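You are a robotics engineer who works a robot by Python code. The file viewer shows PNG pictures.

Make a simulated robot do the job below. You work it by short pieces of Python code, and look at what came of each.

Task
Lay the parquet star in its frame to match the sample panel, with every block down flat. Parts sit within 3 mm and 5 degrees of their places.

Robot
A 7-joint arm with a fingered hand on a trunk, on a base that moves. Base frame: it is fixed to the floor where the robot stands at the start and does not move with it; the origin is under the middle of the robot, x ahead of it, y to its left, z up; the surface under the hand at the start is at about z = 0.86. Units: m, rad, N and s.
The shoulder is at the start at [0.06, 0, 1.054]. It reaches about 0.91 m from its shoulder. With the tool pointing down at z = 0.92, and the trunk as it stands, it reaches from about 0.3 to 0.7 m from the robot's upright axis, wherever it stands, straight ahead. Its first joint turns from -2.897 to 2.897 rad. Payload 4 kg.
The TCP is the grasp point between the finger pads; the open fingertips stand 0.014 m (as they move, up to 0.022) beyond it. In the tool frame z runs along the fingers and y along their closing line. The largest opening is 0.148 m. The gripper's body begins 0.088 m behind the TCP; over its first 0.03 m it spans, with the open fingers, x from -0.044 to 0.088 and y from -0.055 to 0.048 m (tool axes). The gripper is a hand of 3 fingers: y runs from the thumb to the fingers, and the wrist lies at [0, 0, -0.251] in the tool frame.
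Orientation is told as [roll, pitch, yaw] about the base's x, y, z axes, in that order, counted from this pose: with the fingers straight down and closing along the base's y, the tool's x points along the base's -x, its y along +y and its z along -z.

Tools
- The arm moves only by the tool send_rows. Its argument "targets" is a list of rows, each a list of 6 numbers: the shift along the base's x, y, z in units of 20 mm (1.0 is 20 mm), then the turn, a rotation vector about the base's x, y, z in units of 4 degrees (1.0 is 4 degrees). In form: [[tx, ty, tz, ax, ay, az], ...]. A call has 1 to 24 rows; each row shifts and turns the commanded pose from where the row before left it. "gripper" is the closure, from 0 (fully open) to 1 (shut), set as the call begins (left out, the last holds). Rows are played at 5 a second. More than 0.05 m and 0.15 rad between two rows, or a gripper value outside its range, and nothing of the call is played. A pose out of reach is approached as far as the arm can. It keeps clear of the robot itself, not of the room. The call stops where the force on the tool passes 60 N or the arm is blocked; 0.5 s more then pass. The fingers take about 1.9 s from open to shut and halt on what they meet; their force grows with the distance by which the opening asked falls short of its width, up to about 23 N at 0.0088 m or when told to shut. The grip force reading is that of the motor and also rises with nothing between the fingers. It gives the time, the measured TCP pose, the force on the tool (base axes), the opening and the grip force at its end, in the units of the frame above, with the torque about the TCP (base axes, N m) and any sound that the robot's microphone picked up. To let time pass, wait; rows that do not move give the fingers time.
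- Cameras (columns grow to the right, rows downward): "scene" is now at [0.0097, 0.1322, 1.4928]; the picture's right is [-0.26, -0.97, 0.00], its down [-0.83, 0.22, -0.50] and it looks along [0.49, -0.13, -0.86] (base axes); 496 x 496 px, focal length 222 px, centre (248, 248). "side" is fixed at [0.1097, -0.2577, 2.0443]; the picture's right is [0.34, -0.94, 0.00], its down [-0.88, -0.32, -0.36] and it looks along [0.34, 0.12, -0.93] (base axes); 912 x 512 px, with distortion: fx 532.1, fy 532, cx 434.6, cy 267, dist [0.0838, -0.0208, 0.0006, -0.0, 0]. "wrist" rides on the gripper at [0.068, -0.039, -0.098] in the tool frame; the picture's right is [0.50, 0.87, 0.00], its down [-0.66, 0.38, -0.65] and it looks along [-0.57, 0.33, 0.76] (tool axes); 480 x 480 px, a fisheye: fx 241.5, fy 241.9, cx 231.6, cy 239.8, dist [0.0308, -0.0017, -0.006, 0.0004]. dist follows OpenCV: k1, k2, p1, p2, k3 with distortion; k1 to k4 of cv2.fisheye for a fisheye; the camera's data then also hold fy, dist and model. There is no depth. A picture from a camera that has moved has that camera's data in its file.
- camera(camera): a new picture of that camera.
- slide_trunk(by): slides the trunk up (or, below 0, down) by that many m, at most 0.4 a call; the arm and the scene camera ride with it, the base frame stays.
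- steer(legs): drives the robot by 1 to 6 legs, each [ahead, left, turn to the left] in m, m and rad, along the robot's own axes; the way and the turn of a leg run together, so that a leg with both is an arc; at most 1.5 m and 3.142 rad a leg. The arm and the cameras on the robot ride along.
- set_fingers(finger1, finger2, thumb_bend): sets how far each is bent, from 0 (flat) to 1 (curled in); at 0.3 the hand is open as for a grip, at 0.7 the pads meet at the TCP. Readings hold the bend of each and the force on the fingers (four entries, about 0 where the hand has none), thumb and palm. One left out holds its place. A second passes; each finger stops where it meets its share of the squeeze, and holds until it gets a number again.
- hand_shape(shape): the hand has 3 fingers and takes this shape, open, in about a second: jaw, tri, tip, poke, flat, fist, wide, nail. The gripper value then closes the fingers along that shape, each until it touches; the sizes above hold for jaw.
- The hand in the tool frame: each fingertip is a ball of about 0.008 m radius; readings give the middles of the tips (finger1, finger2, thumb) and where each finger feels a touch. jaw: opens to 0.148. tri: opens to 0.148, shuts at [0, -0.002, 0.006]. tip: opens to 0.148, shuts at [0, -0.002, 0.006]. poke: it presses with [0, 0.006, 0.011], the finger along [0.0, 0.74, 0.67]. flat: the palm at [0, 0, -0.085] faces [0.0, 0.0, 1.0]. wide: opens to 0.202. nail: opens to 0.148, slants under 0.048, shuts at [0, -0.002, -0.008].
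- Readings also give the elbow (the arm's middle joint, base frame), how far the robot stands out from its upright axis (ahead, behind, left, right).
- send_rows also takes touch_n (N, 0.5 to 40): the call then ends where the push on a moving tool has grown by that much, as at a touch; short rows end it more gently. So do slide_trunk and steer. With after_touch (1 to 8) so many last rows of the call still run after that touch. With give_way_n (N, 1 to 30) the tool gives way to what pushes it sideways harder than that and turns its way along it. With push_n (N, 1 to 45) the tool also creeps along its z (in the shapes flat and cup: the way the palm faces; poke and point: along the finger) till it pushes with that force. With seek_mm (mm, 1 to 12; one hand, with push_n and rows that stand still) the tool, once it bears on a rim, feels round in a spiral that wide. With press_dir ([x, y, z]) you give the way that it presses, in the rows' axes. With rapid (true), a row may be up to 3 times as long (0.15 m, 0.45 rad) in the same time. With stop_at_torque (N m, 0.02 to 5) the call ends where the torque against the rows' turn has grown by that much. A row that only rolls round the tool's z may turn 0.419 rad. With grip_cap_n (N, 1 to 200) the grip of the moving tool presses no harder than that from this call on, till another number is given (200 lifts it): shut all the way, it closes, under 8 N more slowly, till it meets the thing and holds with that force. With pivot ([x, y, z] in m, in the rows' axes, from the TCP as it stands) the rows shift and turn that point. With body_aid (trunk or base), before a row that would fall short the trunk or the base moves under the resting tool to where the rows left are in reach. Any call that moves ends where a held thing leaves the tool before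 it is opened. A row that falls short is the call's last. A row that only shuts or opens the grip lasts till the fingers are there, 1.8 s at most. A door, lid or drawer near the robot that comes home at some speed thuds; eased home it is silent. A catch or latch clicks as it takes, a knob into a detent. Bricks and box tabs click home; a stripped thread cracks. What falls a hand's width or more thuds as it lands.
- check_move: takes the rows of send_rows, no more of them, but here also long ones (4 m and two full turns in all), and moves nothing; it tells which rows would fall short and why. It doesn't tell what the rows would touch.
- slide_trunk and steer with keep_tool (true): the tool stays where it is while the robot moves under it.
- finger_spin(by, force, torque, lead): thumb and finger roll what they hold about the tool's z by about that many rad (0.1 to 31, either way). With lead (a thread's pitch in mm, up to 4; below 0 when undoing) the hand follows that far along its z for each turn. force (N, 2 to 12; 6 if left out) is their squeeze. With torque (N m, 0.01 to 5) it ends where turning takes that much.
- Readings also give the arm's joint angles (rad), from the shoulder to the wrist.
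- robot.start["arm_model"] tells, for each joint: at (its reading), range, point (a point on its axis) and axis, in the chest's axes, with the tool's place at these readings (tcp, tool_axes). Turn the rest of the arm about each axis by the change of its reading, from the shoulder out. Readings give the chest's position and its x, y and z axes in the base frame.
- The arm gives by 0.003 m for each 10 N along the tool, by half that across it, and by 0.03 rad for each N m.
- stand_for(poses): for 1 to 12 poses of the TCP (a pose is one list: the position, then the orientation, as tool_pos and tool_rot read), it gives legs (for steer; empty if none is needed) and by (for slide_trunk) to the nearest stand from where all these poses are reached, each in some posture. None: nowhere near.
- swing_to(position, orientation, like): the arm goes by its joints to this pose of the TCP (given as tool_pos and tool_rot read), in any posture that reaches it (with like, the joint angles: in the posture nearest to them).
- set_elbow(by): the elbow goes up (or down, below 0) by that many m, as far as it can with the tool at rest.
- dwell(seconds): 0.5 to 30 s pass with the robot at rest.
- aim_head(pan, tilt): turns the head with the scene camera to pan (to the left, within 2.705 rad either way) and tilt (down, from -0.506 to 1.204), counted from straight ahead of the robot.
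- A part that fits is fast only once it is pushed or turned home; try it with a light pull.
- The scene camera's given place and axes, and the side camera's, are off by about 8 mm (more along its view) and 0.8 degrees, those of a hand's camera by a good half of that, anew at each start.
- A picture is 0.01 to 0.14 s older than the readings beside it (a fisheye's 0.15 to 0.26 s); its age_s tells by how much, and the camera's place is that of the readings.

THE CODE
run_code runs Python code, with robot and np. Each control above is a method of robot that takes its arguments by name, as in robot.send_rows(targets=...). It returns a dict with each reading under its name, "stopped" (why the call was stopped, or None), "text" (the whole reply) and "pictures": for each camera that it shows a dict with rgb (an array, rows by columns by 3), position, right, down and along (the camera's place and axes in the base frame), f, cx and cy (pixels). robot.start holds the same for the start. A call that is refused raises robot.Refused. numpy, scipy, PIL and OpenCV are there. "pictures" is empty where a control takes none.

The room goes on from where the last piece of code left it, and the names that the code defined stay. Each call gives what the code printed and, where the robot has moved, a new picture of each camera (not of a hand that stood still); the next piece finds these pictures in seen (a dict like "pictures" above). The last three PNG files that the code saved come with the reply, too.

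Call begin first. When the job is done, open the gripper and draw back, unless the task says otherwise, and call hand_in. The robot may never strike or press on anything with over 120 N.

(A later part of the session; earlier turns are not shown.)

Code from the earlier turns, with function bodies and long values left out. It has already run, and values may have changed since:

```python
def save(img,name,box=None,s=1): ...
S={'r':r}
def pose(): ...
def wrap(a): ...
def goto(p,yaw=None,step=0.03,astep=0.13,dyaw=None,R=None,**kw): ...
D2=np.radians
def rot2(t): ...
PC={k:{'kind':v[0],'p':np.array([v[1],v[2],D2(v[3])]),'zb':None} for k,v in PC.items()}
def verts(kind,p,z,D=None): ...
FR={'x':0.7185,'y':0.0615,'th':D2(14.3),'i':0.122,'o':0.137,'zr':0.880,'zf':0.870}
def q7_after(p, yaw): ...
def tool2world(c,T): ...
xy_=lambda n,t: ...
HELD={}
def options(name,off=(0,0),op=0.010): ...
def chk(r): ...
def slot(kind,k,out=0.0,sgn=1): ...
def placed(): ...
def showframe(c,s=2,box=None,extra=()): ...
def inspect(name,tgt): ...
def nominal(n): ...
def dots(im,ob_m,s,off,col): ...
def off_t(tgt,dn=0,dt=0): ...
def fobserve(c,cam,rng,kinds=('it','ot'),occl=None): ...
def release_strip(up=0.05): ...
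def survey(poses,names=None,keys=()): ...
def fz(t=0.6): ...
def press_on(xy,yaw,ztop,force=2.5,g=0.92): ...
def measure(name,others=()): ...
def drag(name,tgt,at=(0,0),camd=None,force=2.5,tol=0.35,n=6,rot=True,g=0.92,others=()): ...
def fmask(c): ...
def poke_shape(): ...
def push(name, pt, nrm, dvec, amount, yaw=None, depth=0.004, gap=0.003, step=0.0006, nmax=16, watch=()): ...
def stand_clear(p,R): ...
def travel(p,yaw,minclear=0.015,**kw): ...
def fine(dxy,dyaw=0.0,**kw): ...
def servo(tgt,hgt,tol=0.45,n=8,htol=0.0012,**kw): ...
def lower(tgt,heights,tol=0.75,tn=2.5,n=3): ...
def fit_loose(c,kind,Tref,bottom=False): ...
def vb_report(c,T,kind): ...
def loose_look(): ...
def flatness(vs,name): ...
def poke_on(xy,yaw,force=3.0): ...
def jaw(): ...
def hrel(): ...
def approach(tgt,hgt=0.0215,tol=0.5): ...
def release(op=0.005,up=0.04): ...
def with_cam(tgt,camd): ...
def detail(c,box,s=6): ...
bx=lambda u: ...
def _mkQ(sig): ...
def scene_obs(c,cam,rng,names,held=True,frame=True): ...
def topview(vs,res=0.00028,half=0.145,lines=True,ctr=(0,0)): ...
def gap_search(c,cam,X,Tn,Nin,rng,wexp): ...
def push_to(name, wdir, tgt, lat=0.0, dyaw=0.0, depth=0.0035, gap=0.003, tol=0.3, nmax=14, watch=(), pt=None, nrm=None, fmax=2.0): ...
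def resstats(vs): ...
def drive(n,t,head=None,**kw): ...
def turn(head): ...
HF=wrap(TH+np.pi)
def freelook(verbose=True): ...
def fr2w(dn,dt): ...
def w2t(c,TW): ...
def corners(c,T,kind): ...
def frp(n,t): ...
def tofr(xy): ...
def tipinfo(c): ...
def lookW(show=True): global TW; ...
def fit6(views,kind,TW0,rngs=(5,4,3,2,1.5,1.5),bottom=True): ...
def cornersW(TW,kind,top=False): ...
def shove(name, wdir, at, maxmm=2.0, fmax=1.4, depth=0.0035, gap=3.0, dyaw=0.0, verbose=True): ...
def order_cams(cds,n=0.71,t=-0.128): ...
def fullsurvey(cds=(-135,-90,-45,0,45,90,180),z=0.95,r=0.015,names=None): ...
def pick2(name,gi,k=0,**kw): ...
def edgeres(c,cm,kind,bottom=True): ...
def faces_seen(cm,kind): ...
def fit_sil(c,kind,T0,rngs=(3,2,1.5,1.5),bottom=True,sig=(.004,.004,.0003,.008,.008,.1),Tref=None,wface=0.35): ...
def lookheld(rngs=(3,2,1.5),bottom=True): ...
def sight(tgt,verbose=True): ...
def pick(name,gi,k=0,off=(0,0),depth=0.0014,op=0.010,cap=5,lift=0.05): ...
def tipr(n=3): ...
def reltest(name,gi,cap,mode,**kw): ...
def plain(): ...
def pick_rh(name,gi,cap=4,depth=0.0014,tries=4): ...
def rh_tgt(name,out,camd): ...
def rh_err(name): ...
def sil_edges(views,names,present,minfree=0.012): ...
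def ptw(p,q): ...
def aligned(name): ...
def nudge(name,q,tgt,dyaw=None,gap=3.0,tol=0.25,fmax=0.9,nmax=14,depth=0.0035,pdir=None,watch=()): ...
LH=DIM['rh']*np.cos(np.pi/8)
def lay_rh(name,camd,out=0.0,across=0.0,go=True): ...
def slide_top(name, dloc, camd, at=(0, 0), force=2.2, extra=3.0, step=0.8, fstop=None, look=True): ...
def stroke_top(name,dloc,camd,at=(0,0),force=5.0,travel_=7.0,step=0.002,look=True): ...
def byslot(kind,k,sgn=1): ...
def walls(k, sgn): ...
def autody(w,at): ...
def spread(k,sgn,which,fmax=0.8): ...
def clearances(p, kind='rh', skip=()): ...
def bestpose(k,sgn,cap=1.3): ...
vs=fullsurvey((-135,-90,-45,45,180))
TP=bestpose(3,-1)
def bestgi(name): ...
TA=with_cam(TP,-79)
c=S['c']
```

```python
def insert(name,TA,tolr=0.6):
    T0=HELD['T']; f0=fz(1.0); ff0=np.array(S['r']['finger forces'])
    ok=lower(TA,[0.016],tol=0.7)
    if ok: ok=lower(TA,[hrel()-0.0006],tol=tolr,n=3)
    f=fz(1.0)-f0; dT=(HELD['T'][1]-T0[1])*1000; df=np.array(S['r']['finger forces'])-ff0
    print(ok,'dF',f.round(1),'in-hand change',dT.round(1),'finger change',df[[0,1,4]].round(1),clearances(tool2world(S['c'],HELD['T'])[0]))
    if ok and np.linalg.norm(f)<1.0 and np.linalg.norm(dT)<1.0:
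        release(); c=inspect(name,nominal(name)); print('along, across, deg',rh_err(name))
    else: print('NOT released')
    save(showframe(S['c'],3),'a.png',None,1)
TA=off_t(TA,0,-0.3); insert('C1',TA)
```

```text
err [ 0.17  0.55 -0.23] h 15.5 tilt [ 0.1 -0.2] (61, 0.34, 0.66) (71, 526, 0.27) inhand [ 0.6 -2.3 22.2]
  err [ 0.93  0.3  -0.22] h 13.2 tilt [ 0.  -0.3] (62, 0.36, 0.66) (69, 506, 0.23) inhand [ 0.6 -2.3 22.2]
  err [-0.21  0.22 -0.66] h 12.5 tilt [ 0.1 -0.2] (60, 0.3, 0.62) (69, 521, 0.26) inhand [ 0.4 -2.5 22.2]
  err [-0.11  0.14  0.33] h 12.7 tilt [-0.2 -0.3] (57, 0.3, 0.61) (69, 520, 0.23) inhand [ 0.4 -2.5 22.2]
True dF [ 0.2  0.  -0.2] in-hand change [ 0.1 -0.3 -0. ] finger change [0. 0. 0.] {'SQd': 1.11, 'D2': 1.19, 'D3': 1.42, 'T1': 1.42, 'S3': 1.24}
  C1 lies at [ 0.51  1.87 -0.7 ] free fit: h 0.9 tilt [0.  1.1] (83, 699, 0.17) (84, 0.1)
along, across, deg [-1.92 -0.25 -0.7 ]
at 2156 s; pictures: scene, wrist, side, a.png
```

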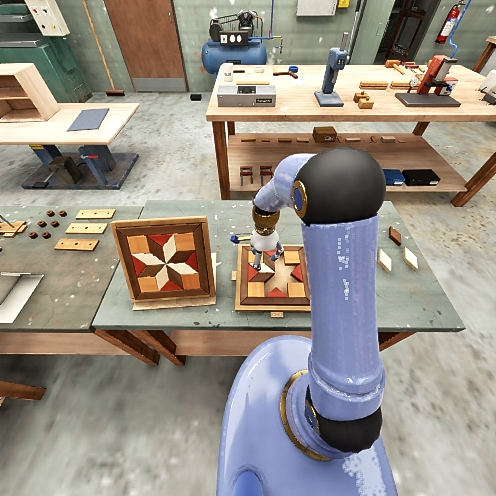

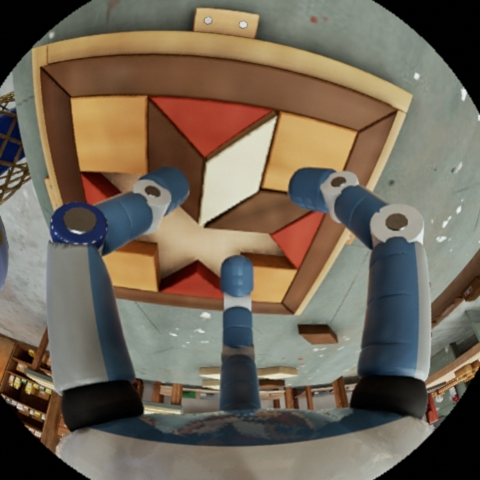

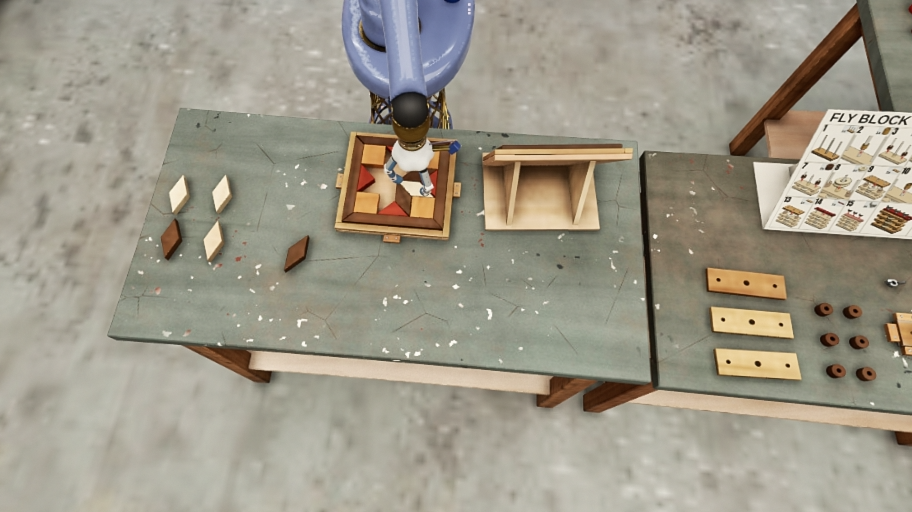

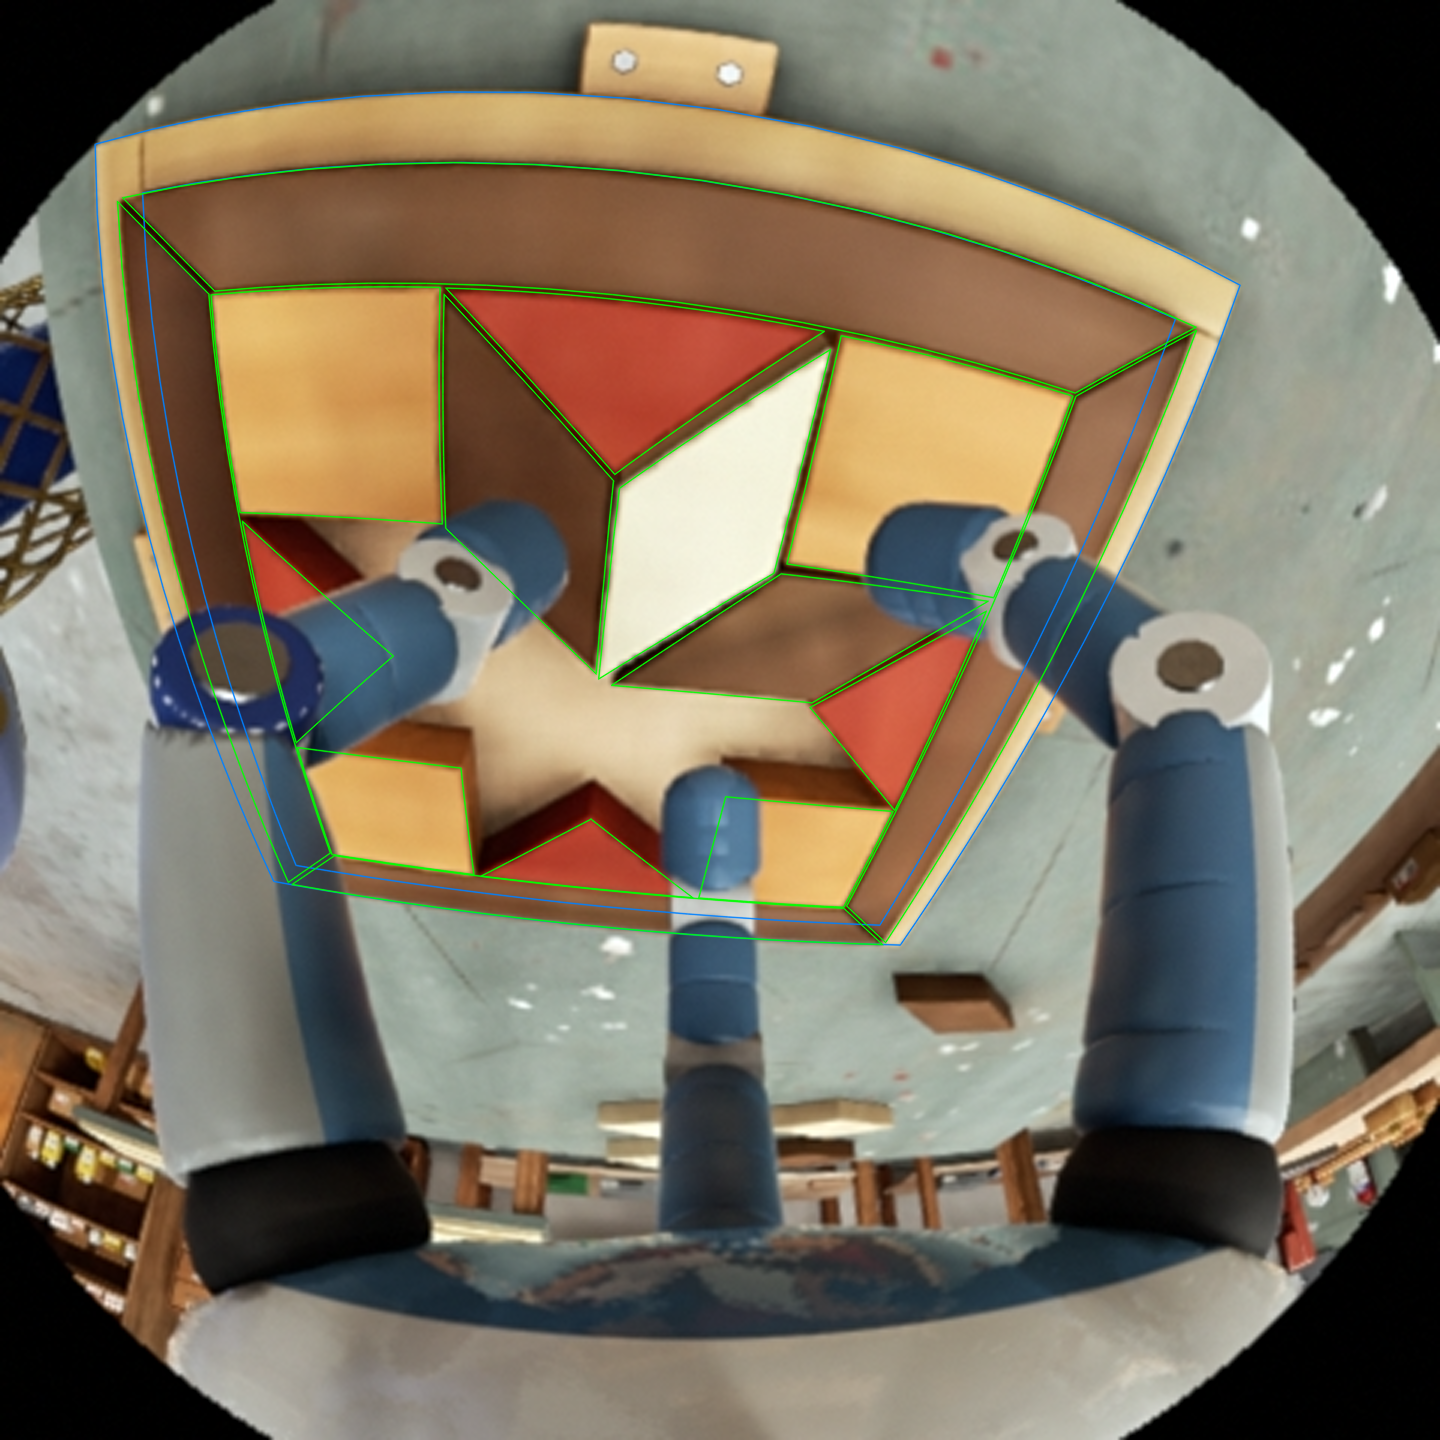

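```python
p=aligned('C1'); d=rot2(nominal('C1')[2]-FR['th'])@np.array([1,0.0]); at=tofr(ptw(p,(-LH+0.001,0)))
shove('C1',d,at,maxmm=2.5,fmax=0.7,dyaw=autody(d,at))
spread(2,-1,['axis','tri'])
jaw(); vs=fullsurvey((-135,-90,-45,45,180)); print({n:rh_err(n).tolist() for n in placed() if PC[n]['kind']=='rh'}); TP=bestpose(2,-1)
save(topview(vs,res=0.0002,half=0.105),'top2.png',None,1)
```

```text
shove C1 [-0.38268343 -0.92387953] [0.0, 0.0, 0.1, 0.1, 0.2, 0.1, 0.5, 0.6, 1.6] past contact 4.0 now [ 0.06 -0.45  0.37] (70, 621, 0.24)
  shove D3 [-0. -1.] [0.0, 0.0, 0.0, 0.1, 0.1, 0.0, 0.1, 0.5, 0.5, 1.4] past contact 4.0 now [-0.85 -0.88 -3.4 ] (65, 504, 0.27)
  shove T3 [-0.70710678 -0.70710678] [0.1, 0.0, 0.1, 0.0, 0.0, 0.0, 0.1, 0.6, 0.8, 1.9] past contact 3.3 now [-1.06 -2.17  0.26] (42, 451, 0.25)
  med 0.273 4846 SQa[-0.8  0.6  0.2] SQb[0.7 0.5 0.2] SQc[ 0.8 -0.7  0.2] SQd[-0.6 -0.9  0.2] D2[ 1.3 -1.4  0.9] D3[-0.4 -1.1  0. ] C1[-0.8 -1.  -0.3] T1[ 0.7 -0.8  0.1] T2[ 0.5 -0.   0.1] T3[-0.7 -1.4  0.3] T4[-0.5  0.8  0.4] S1[-0.6 -1.2 -0. ] S2[-0.7  0.1 -0. ] S3[-0.9 -0.6  0.3] S4[ 0.2 -0.5  0.1]
{'D2': [1.81, 0.62, 0.95], 'D3': [0.81, 0.83, 0.03], 'C1': [1.26, -0.34, -0.33]}
  best [-0.71 -0.08  0.31] {'SQa': 1.17, 'D2': 2.33, 'D3': 1.14, 'C1': 1.71, 'T3': 2.04, 'S1': 1.65}
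at 2226 s; pictures: scene, wrist, side, top2.png
```

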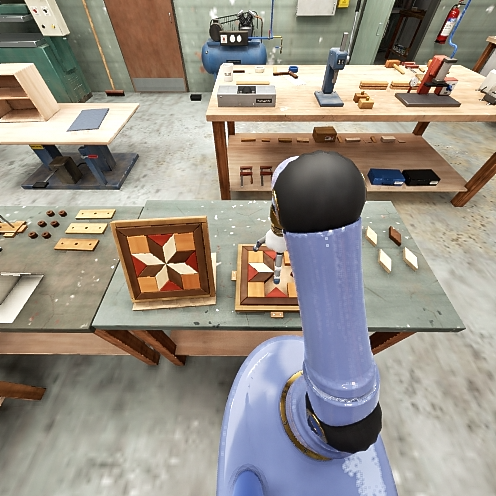

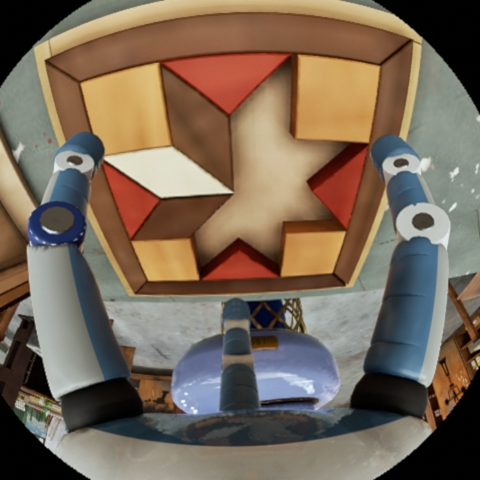

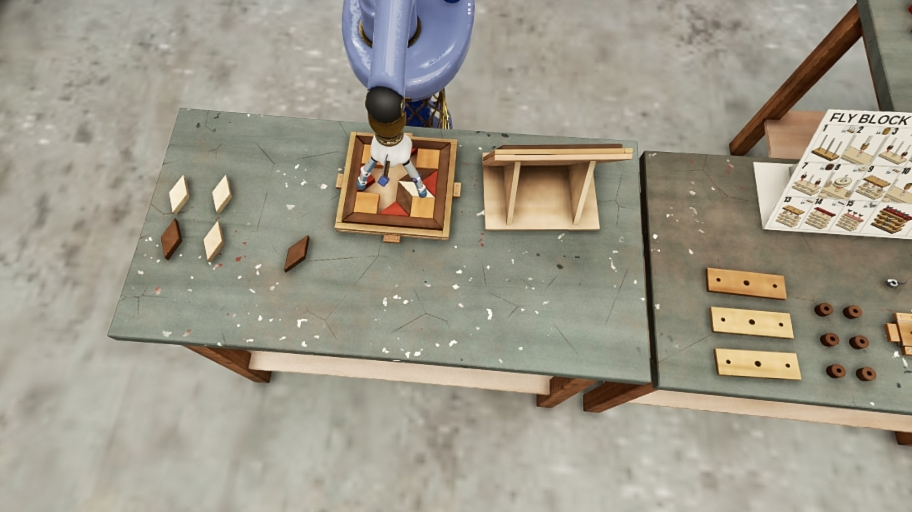

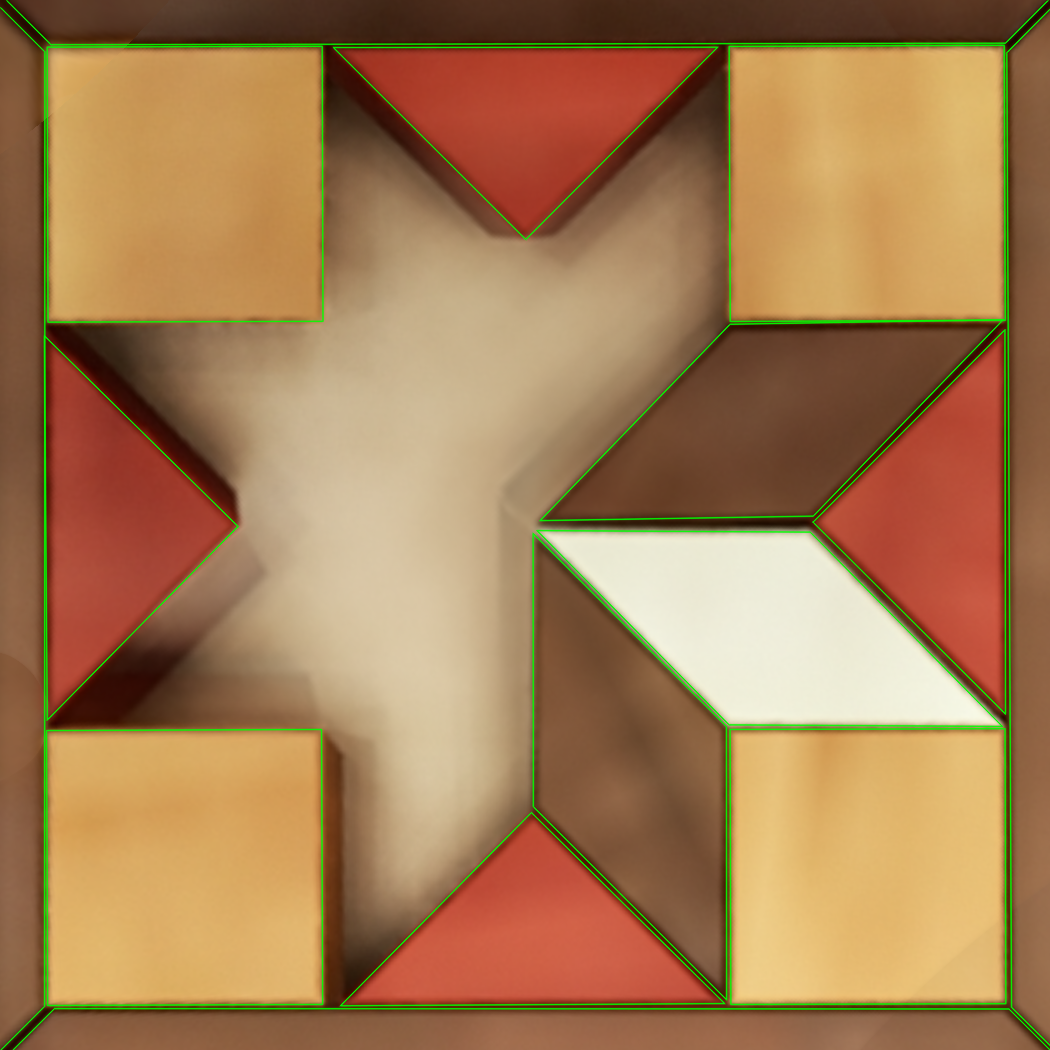

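```python
def lay2(name,k,sgn,camd,TP):
    chk(goto(np.r_[pose()[0][:2],0.955]))
    pick_rh(name,bestgi(name),tries=5); PC[name]['slot']=('rh',k,sgn)
    TA=with_cam(TP,camd); ok=approach(TA,tol=0.5); cl=clearances(tool2world(S['c'],HELD['T'])[0]); print(ok,cl)
    if min(cl.values())<0.55: ok=servo(TA,0.0215,tol=0.45,n=5); cl=clearances(tool2world(S['c'],HELD['T'])[0]); print(ok,cl)
    if min(cl.values())<0.5: print('not lined up'); save(showframe(S['c'],3),'a.png',None,1); return TA
    insert(name,TA); return TA
TA=lay2('C2',2,-1,11,TP)
```

```text
C2 {'gi': 0.0, 'k': 0.0, 'yaw': 15.0, 'cam': -147.0, 'clear': 40.3, 'q7': 0.64}
  C2 {'gi': 1.0, 'k': 0.0, 'yaw': -165.0, 'cam': 33.0, 'clear': 28.5, 'q7': -2.5}
C2 [546.  453.5] 15.1 moved [-0.2 -0.6] (105, 0.16)
  at grip: off [ 0.5  0.3 -0.2] 0.1 (105, 0.12) in hand t=[-0.5 -2.5 22.8] rpy=[-0.2  0.2  0.1]
  grip [3.8, 4.0] [2.6 3.6 5.2]
  held in hand t=[ 0.8 -3.1 22.7] rpy=[-0.   0.   0.2] (86, 0.09, 0.78) ff [2.6 3.3 5.4] r [29.2 28.1 29.1]
  err [0.66 0.59 0.09] h 30.1 tilt [0.2 0.3] (83, 0.16, 0.62) (44, 425, 0.24) inhand [ 1.  -3.1 22.7]
  err [-0.55  0.17  0.02] h 21.9 tilt [0.2 0.3] (83, 0.12, 0.7) (49, 408, 0.23) inhand [ 1.  -3.1 22.7]
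  err [0.37 0.06 0.03] h 21.6 tilt [0.2 0.3] (83, 0.11, 0.69) (50, 415, 0.24) inhand [ 1.  -3.1 22.7]
True {'SQa': 1.11, 'D2': 2.41, 'D3': 1.19, 'C1': 1.79, 'T3': 2.35, 'S1': 2.01}
  err [-0.38 -0.03 -0.04] h 16.0 tilt [0.3 0.4] (64, 0.15, 0.7) (51, 393, 0.22) inhand [ 0.8 -3.1 22.7]
  err [-0.09 -0.07  0.03] h 12.3 tilt [0.3 0.5] (64, 0.14, 0.72) (50, 391, 0.24) inhand [ 0.8 -3.1 22.7]
True dF [0.4 0.4 0.3] in-hand change [-0.2  0.   0. ] finger change [0. 0. 0.] {'SQa': 1.24, 'D2': 2.28, 'D3': 1.06, 'C1': 1.66, 'T3': 1.93, 'S1': 1.55}
  C2 lies at [-0.94  0.41 -0.29] free fit: h 0.2 tilt [ 0.2 -0.3] (59, 644, 0.22) (84, 0.12)
along, across, deg [ 1.03 -0.02 -0.29]
at 2261 s; pictures: scene, wrist, side, a.png
```

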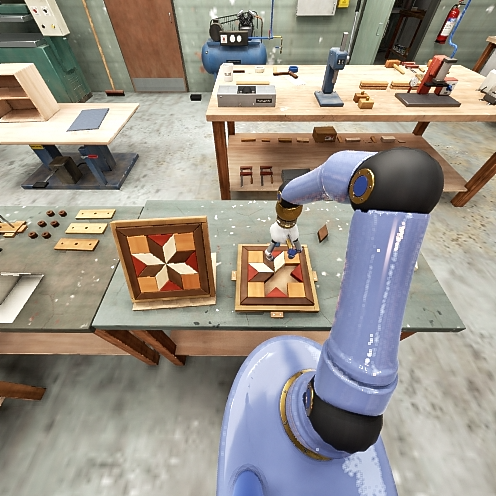

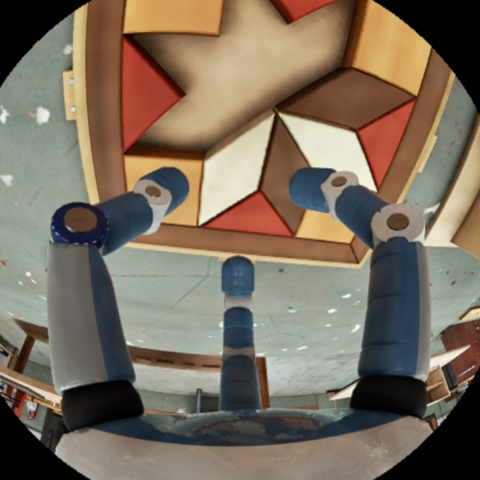

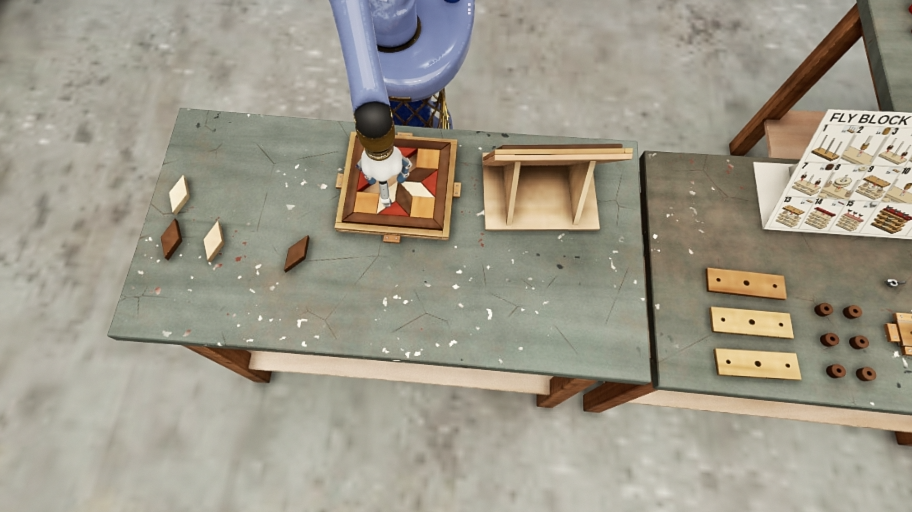

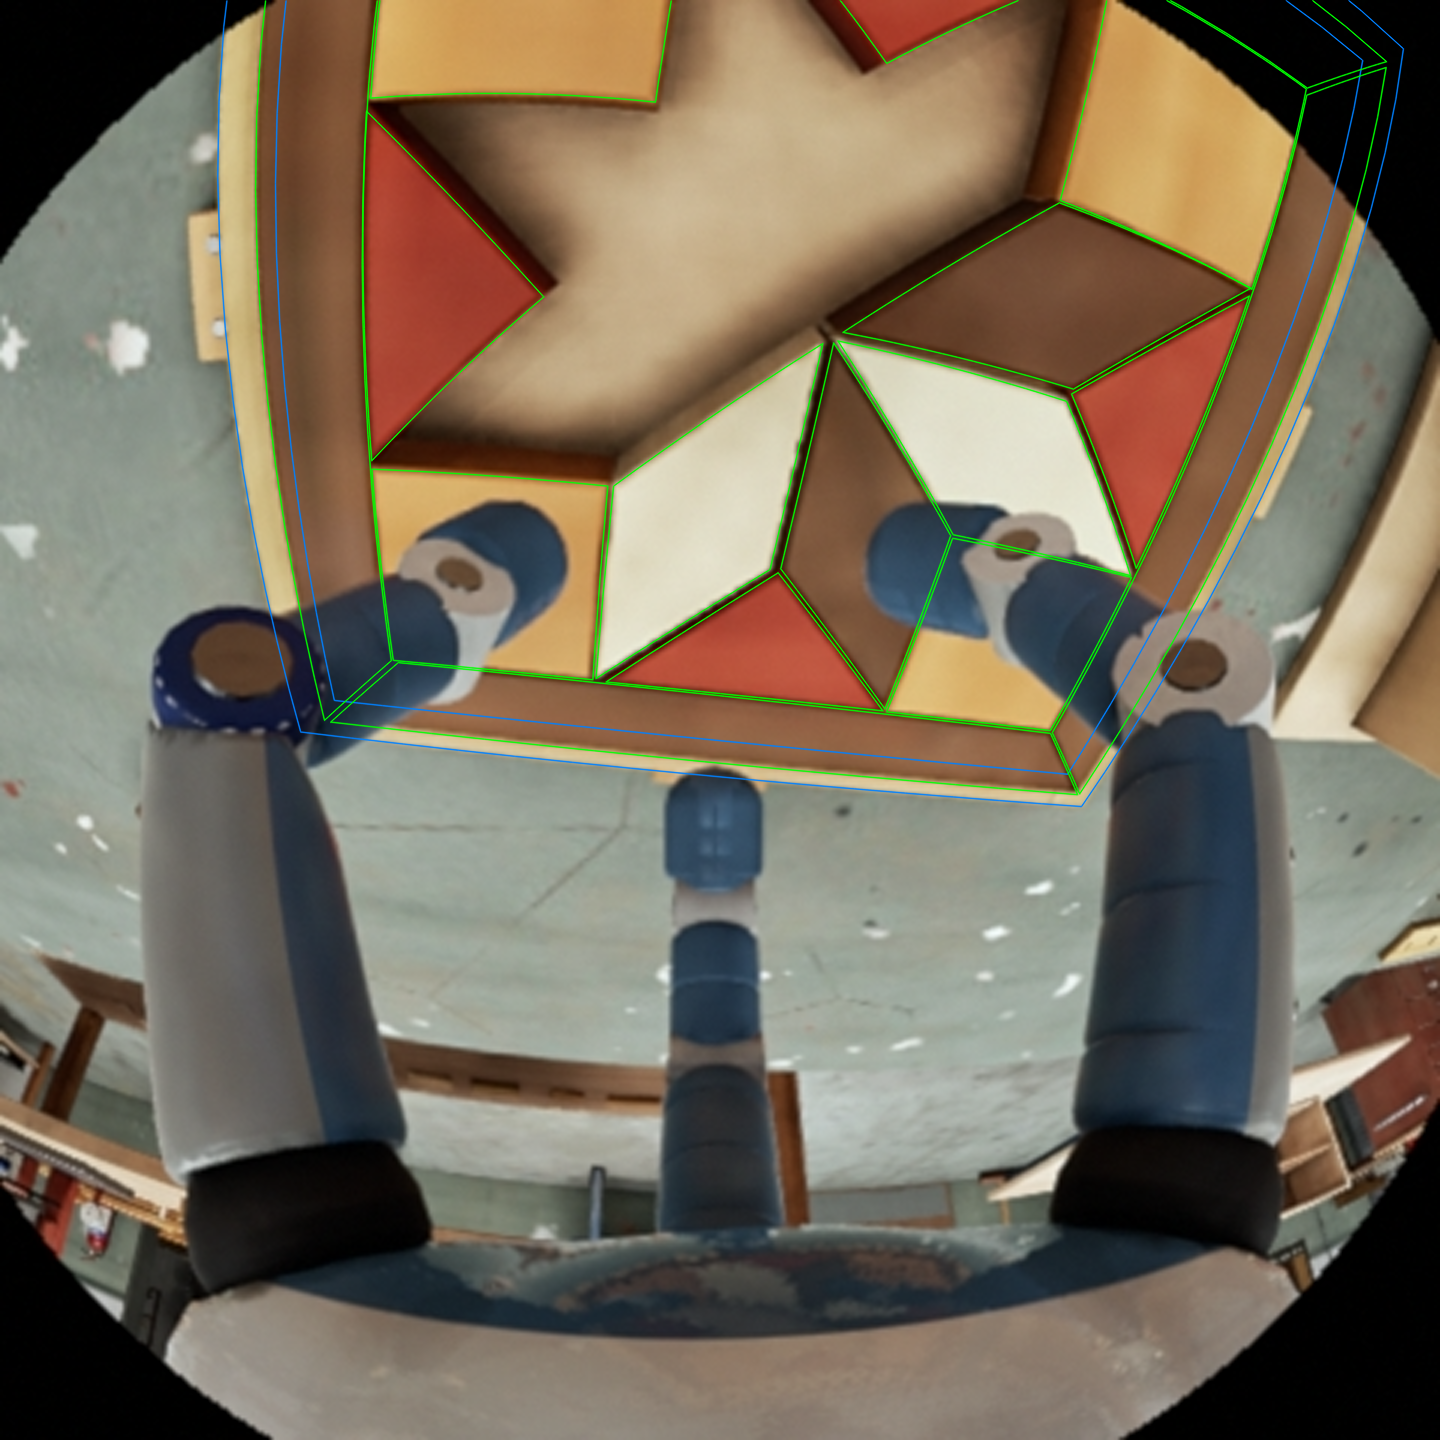

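```python
spread(1,1,['diag','tri'])
jaw(); vs=fullsurvey((-135,-90,-45,45,180)); print({n:rh_err(n).tolist() for n in placed() if PC[n]['kind']=='rh'}); TP=bestpose(1,1)
save(topview(vs,res=0.0002,half=0.105),'top2.png',None,1)
if min(clearances(TP).values())>0.8: TA=lay2('D1',1,1,-34,TP)
```

```text
shove C2 [-0.70710678 -0.70710678] [0.0, 0.1, 0.0, 0.0, 0.2, 0.5, 0.9] past contact 2.2 now [-0.69 -1.08 -1.41] (45, 534, 0.22)
  shove T4 [0.70710678 0.70710678] [0.0, 0.0, 0.0, 0.1, 0.1, 0.3, 0.7, 2.1] past contact 3.4 now [2.21 0.49 0.1 ] (62, 738, 0.32)
  med 0.264 5145 SQa[-0.7  0.5 -0. ] SQb[ 0.7 -0.3  0.3] SQc[ 0.8 -0.7  0.2] SQd[-0.6 -0.8  0.1] D2[ 1.4 -1.6  0.9] D3[ 0.  -0.9 -0.6] C1[-0.8 -1.  -0.3] C2[-1.8 -1.1 -1.4] T1[ 0.7 -0.8  0.1] T2[0.5 0.1 0. ] T3[-0.8 -1.4  0. ] T4[1.7 0.8 0.5] S1[-0.6 -1.3 -0.1] S2[-0.5  0.1 -0. ] S3[-0.8 -0.6  0.3] S4[ 0.2 -0.5  0.1]
{'D2': [2.01, 0.63, 0.94], 'D3': [0.33, 0.87, -0.58], 'C1': [1.18, -0.36, -0.33], 'C2': [1.27, 1.71, -1.37]}
  best [-2.43 -1.24  1.  ] {'SQa': 2.29, 'D2': 2.3, 'D3': 2.36, 'C1': 2.63, 'C2': 2.33, 'T4': 1.97, 'S2': 2.72}
  D1 {'gi': 0.0, 'k': 0.0, 'yaw': -7.0, 'cam': -168.0, 'clear': 81.2, 'q7': 1.93}
  D1 {'gi': 1.0, 'k': 0.0, 'yaw': 173.0, 'cam': 12.0, 'clear': 46.3, 'q7': -1.21}
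D1 [464.8 217.1] -8.1 moved [-1.2  2.8] (102, 0.25)
  at grip: off [-0.2 -0.2  0. ] -0.1 (98, 0.13) in hand t=[-0.2 -2.3 22.6] rpy=[  0.1   0.2 179.9]
  grip [3.7, 4.2] [3.9 1.3 4.9]
  held in hand t=[ 3.4 -4.  22.6] rpy=[  0.    0.2 177.9] (78, 0.1, 0.63) ff [3.5 1.5 4.9] r [30.6 25.4 30.3]
  off-centre grip, setting down again
D1 [469.3 218.9] -9.3 moved [1.4 0.9] (95, 0.19)
  at grip: off [-0.   0.3  0.5] -0.1 (93, 0.13) in hand t=[-0.2 -2.8 22.1] rpy=[ -0.1   0.2 179.9]
  grip [4.0, 4.2] [2.5 3.3 5.2]
  held in hand t=[ 0.7 -2.4 22.1] rpy=[  -0.2    0.2 -179.9] (71, 0.15, 0.6) ff [2.4 3.1 5.2] r [29.3 29.1 29.1]
  err [-0.34 -1.13 -0.12] h 30.0 tilt [-0.2  0.2] (79, 0.16, 0.55) (61, 524, 0.17) inhand [ 0.6 -2.4 22.1]
  err [-0.32  0.65 -0.14] h 21.0 tilt [-0.1  0.3] (78, 0.11, 0.49) (52, 513, 0.22) inhand [ 0.7 -2.3 22.2]
  err [-0.35  0.61 -0.12] h 21.0 tilt [-0.1  0.3] (79, 0.11, 0.51) (52, 514, 0.21) inhand [ 0.7 -2.3 22.2]
  err [-0.02 -1.1   0.33] h 21.2 tilt [-0.3 -0.2] (75, 0.13, 0.47) (51, 529, 0.21) inhand [ 0.6 -2.4 22.2]
  err [ 0.07 -0.02 -0.09] h 20.9 tilt [-0.1  0.2] (59, 0.12, 0.51) (52, 512, 0.22) inhand [ 0.9 -2.4 22.1]
True {'SQa': 2.43, 'D2': 2.25, 'D3': 2.32, 'C1': 2.59, 'C2': 2.38, 'T4': 1.94, 'S2': 2.71}
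  err [ 0.63 -0.33 -0.27] h 16.8 tilt [-0.   0.3] (54, 0.14, 0.47) (49, 506, 0.23) inhand [ 0.9 -2.4 22.1]
  err [ 0.61 -0.33 -0.26] h 16.8 tilt [-0.   0.3] (54, 0.15, 0.49) (49, 507, 0.24) inhand [ 0.9 -2.4 22.1]
  err [-0.49  0.54  0.13] h 16.4 tilt [-0.   0.3] (58, 0.26, 0.47) (51, 505, 0.23) inhand [ 1.  -2.4 22.1]
  err [-0.86  0.02 -0.23] h 13.3 tilt [0.  0.4] (54, 0.33, 0.4) (50, 491, 0.24) inhand [ 1.2 -2.2 22.1]
  err [-0.05 -0.42 -0.63] h 13.0 tilt [0.  0.5] (53, 0.41, 0.43) (46, 494, 0.24) inhand [ 1.6 -1.9 22.1]
  (refit, score 0.41 -> 0.51)
  err [-0.03  0.7   1.59] h 13.5 tilt [-0.1  0.2] (58, 0.46, 0.51) (47, 507, 0.24) inhand [ 0.5 -2.5 22.1]
True dF [-0.2  0.3  0. ] in-hand change [-0.4 -0.1  0. ] finger change [ 0.2  0.2 -0.1] {'SQa': 0.95, 'D2': 4.09, 'D3': 4.12, 'C1': 4.38, 'C2': 2.6, 'T4': 1.28, 'S2': 2.61}
  D1 lies at [ 2.46  0.08 -0.37] free fit: h -0.5 tilt [ 1.3 -0.5] (70, 752, 0.23) (83, 0.13)
along, across, deg [-0.87 -2.3  -0.37]
at 2368 s; pictures: scene, wrist, side, top2.png, a.png
```

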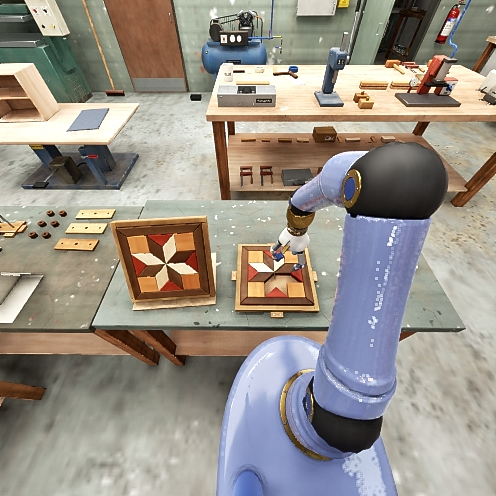

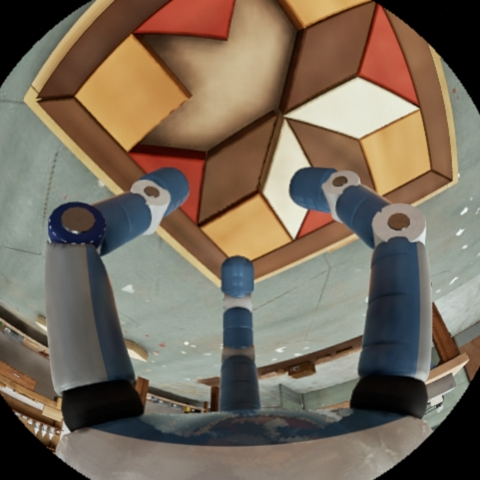

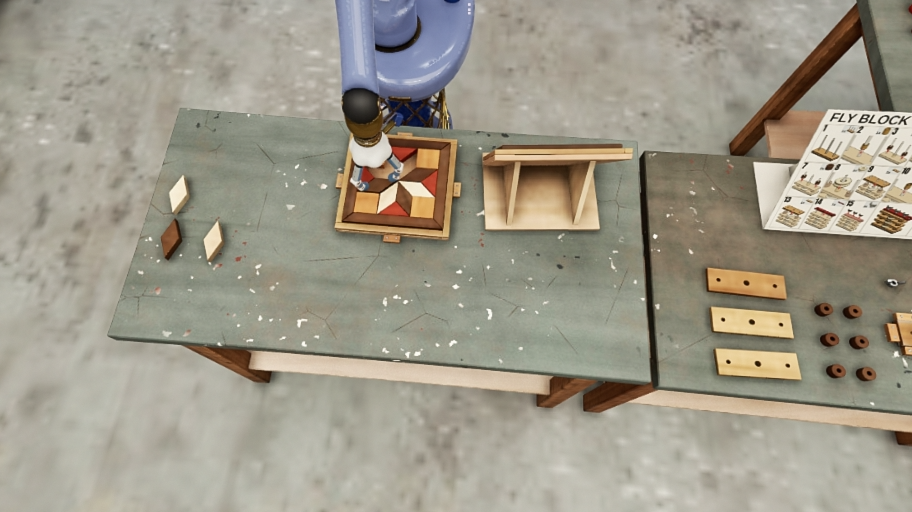

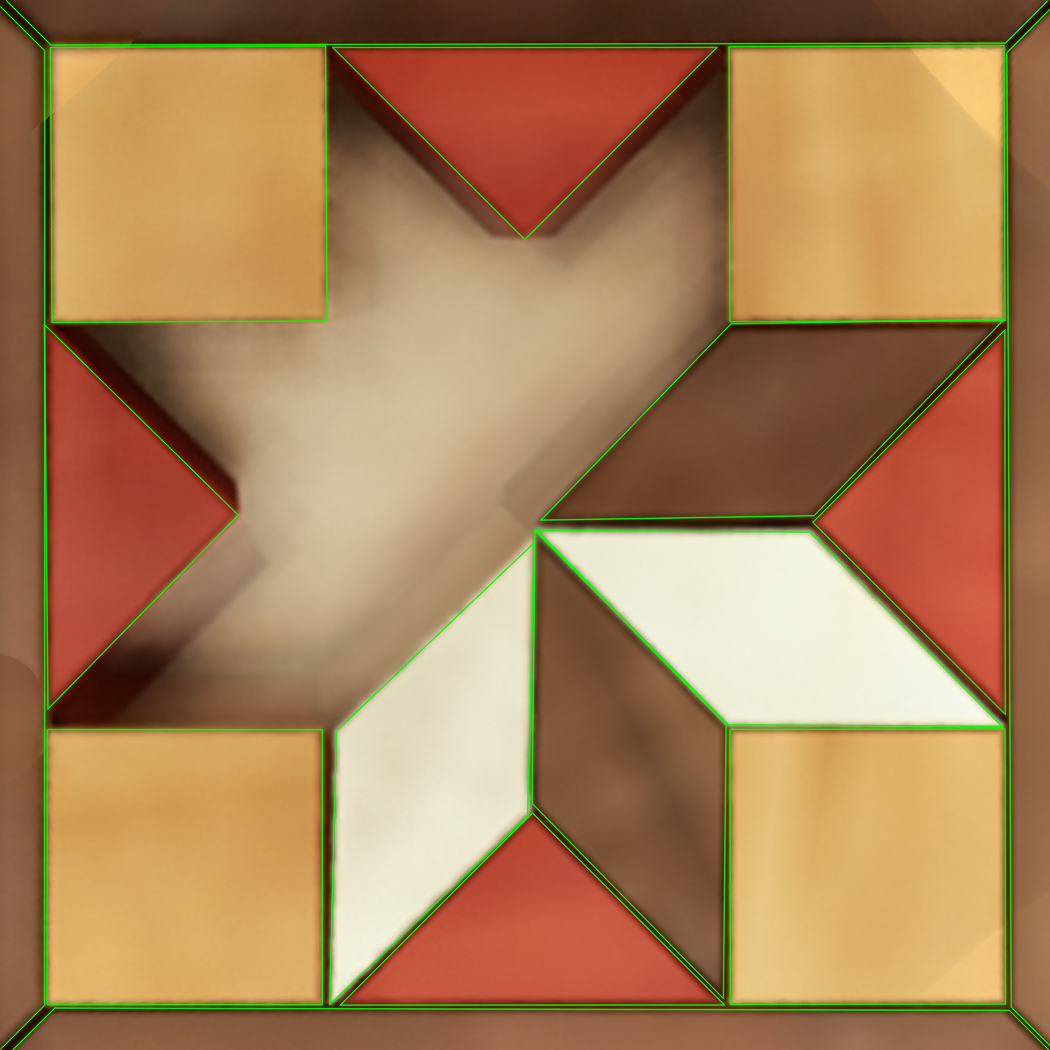

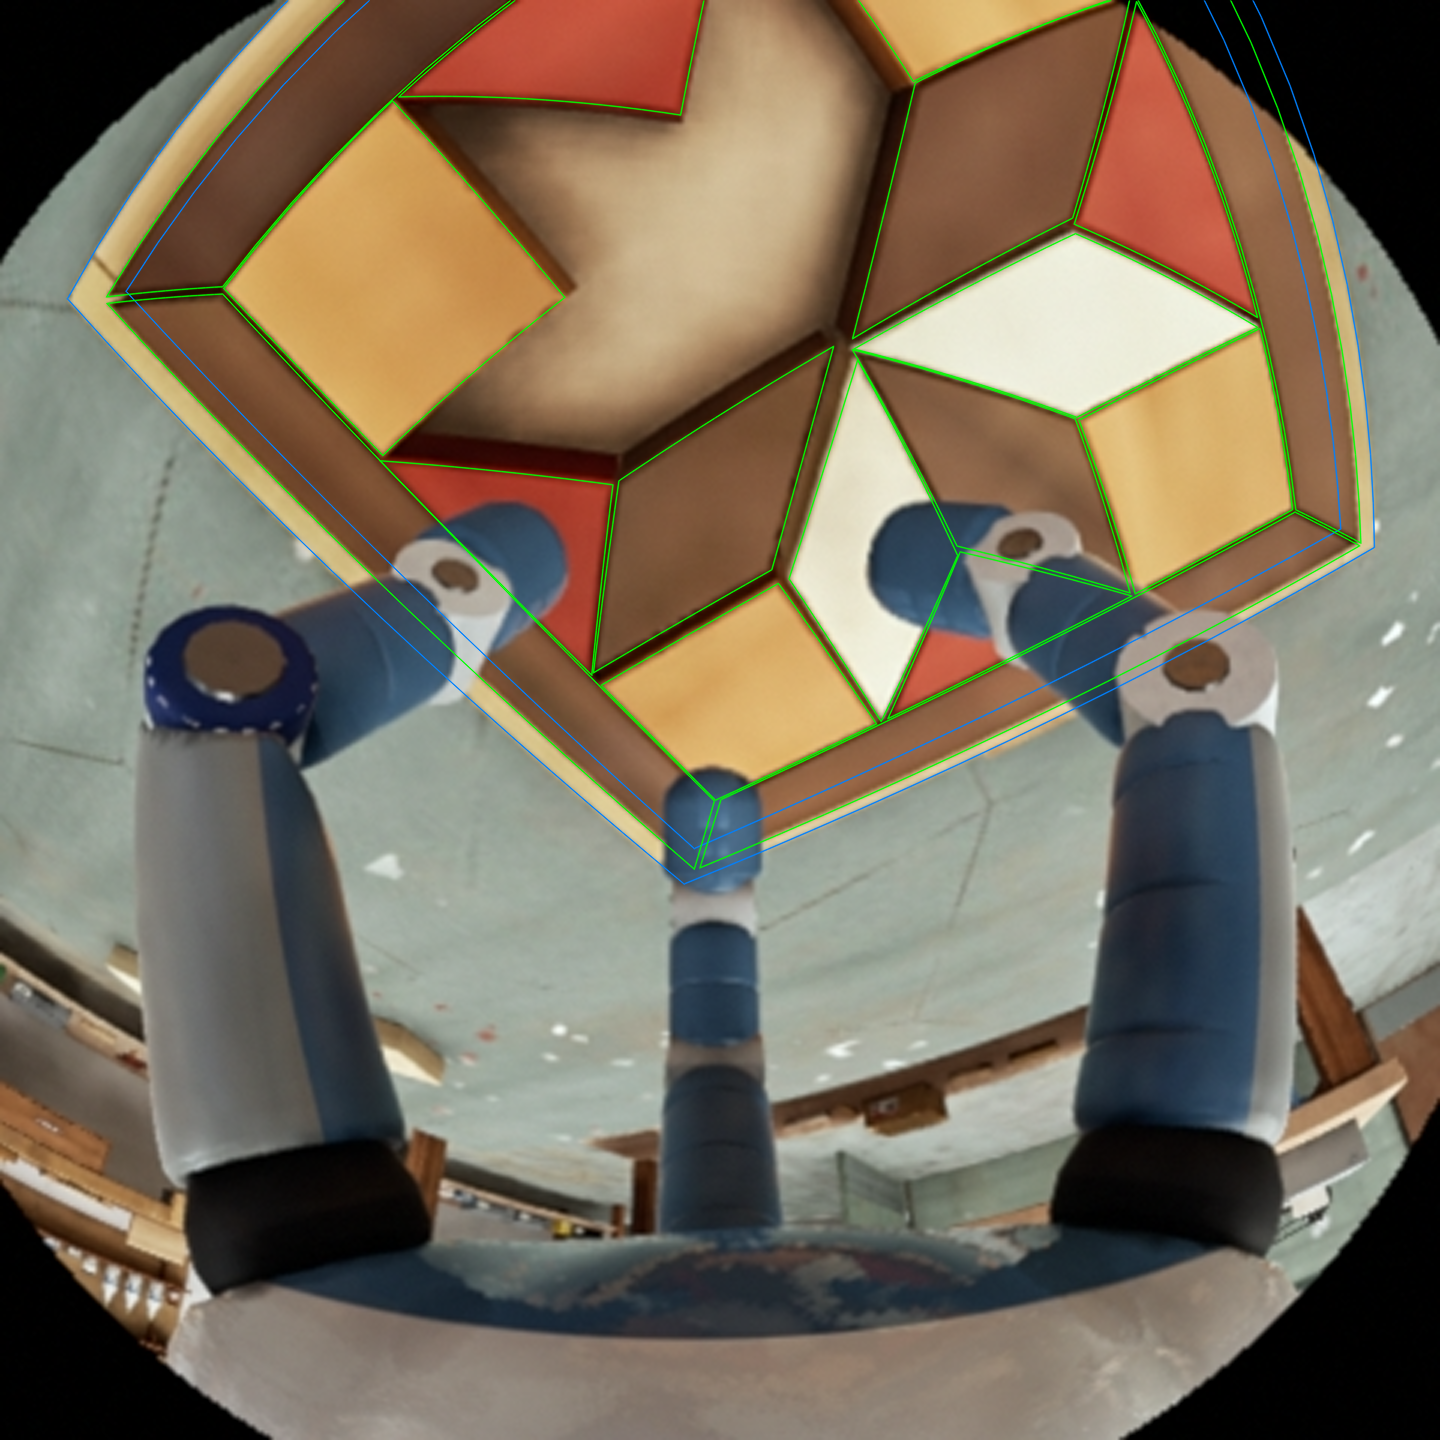

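```python
def walls(k,sgn):
    R=rot2(k*np.pi/2)@np.diag([1,-sgn]); s=np.sqrt(0.5)
    return dict(axis=(byslot('rh',k,-sgn),R@[0,1],R@[48,5]), tri=(byslot('tr',k),R@[s,s],R@[56+18*s+3,-18*s+3]), diag=(byslot('rh',k+sgn,-sgn),R@[-s,-s],R@[48*s-3,-48*s-3]))
def spread(k,sgn,which,fmax=0.8,maxmm=4.0):
    W=walls(k,sgn)
    for w in which:
        n,d,at=W[w]
        if n: shove(n,d,at,maxmm=maxmm,fmax=fmax,dyaw=autody(d,at))
spread(1,-1,['axis','tri'])
shove('SQb',(0,1),(62,68),fmax=0.9)
jaw(); chk(travel(np.r_[xy_(0.74,-0.06),0.97],D2(105)))
r=drive(1.176,0.12,HF); print(r['stopped'])
for n in('C3','C4','D4'):
    p0=pose()[0]
    for z in(0.945,0.885):
        d=np.r_[PC[n]['p'][:2],z]-p0; print(n,z,robot.check_move(targets=[list(map(float,np.r_[d/0.02,0,0,0]))])['text'].replace('\n',' | ')[:120])
```

```text
shove D1 [-1.  0.] [0.1, 0.0, 0.0, 0.0, 0.0, 0.1, 0.1, 0.1, 0.3, 0.5, 0.7, 1.7] past contact 5.0 now [ 1.35 -1.6   0.52] (62, 595, 0.22)
  shove T4 [-0.70710678  0.70710678] [0.0, 0.1, 0.1, 0.6, 0.3, 0.1, 0.4, 1.0] past contact 3.5 now [-1.81  0.9   0.29] (42, 505, 0.23)
  shove SQb (0, 1) [0.0, 0.0, 0.0, 0.1, 0.5, 1.9] past contact 0.9 now [0.48 0.44 0.13] (52, 561, 0.2)
base n,t [1.184 0.115] head 179.9
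None
C3 0.945 every row is in reach | fingertips at the last pose, as now bent (base frame): [[0.488, 0.471, 0.939], [0.452, 0.609, 0.
C3 0.885 every row is in reach | fingertips at the last pose, as now bent (base frame): [[0.488, 0.471, 0.879], [0.452, 0.609, 0.
C4 0.945 every row is in reach | fingertips at the last pose, as now bent (base frame): [[0.404, 0.334, 0.939], [0.368, 0.471, 0.
C4 0.885 every row is in reach | fingertips at the last pose, as now bent (base frame): [[0.404, 0.334, 0.879], [0.368, 0.471, 0.
D4 0.945 every row is in reach | fingertips at the last pose, as now bent (base frame): [[0.378, 0.431, 0.939], [0.343, 0.568, 0.
D4 0.885 every row is in reach | fingertips at the last pose, as now bent (base frame): [[0.378, 0.431, 0.879], [0.343, 0.568, 0.
at 2425 s; pictures: scene, wrist, side
```

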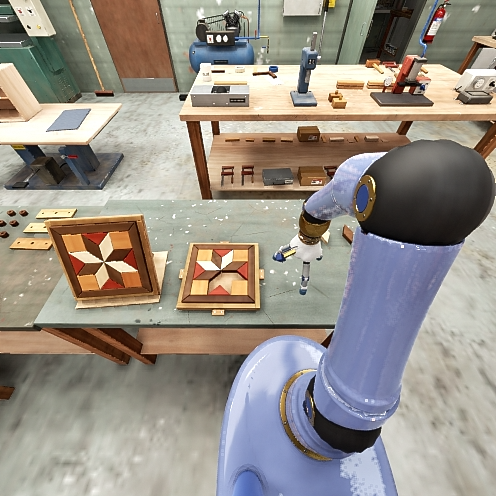

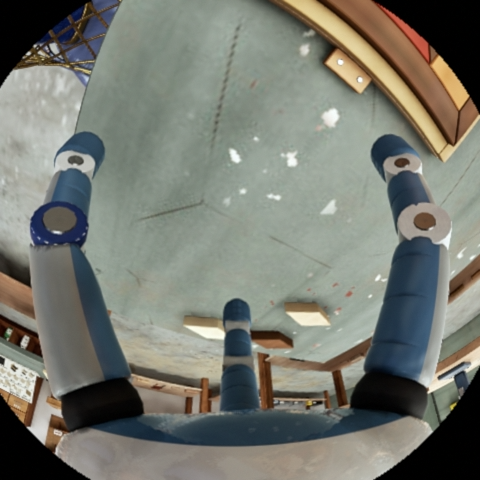

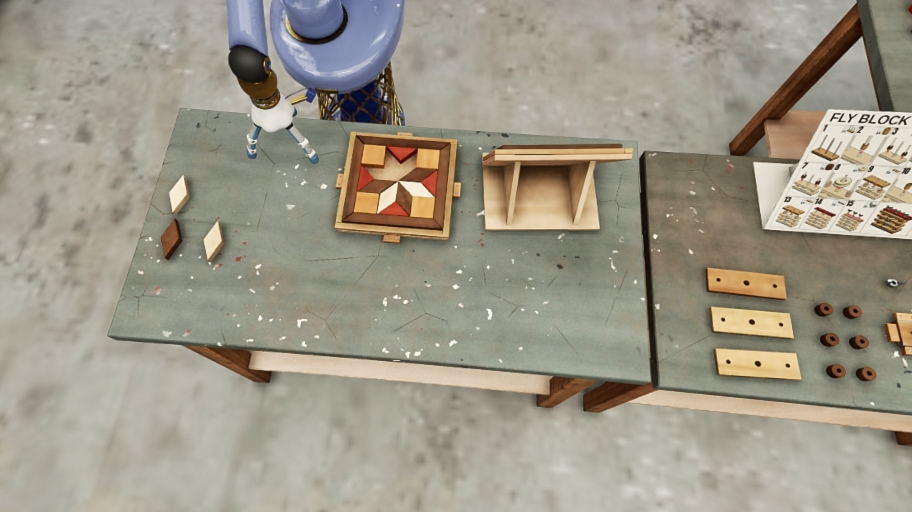

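```python
vs=fullsurvey((-135,-90,-45,45,90,180)); print({n:rh_err(n).tolist() for n in placed() if PC[n]['kind']=='rh'}); TP=bestpose(1,-1)
save(topview(vs,res=0.0002,half=0.105),'top2.png',None,1)
```

```text
med 0.252 6696 SQa[-1.   0.3 -0. ] SQb[0.6 0.8 0.2] SQc[ 0.8 -0.6  0.1] SQd[-0.7 -0.8  0.1] D1[-1.6  1.3  0.2] D2[ 1.2 -1.5  0.9] D3[-0.3 -1.  -0.3] C1[-0.9 -0.9 -0.3] C2[-1.5 -1.  -1. ] T1[ 0.7 -0.8  0.1] T2[0.5 0.2 0. ] T3[-0.8 -1.4  0. ] T4[-1.8  0.8  0.3] S1[-0.6 -0.8  0.2] S2[-0.7  0.4  0.1] S3[-0.9 -0.5  0.3] S4[ 0.2 -0.4  0.1]
{'D1': [1.82, 1.02, 0.19], 'D2': [1.82, 0.55, 0.94], 'D3': [0.64, 0.81, -0.32], 'C1': [1.16, -0.46, -0.33], 'C2': [1.02, 1.53, -1.0]}
  best [-0.41 -0.04  0.39] {'SQb': 1.09, 'D1': 1.78, 'D2': 1.55, 'D3': 1.25, 'C1': 1.11, 'C2': 2.93, 'T4': 2.19, 'S2': 1.19}
at 2442 s; pictures: scene, wrist, side, top2.png
```

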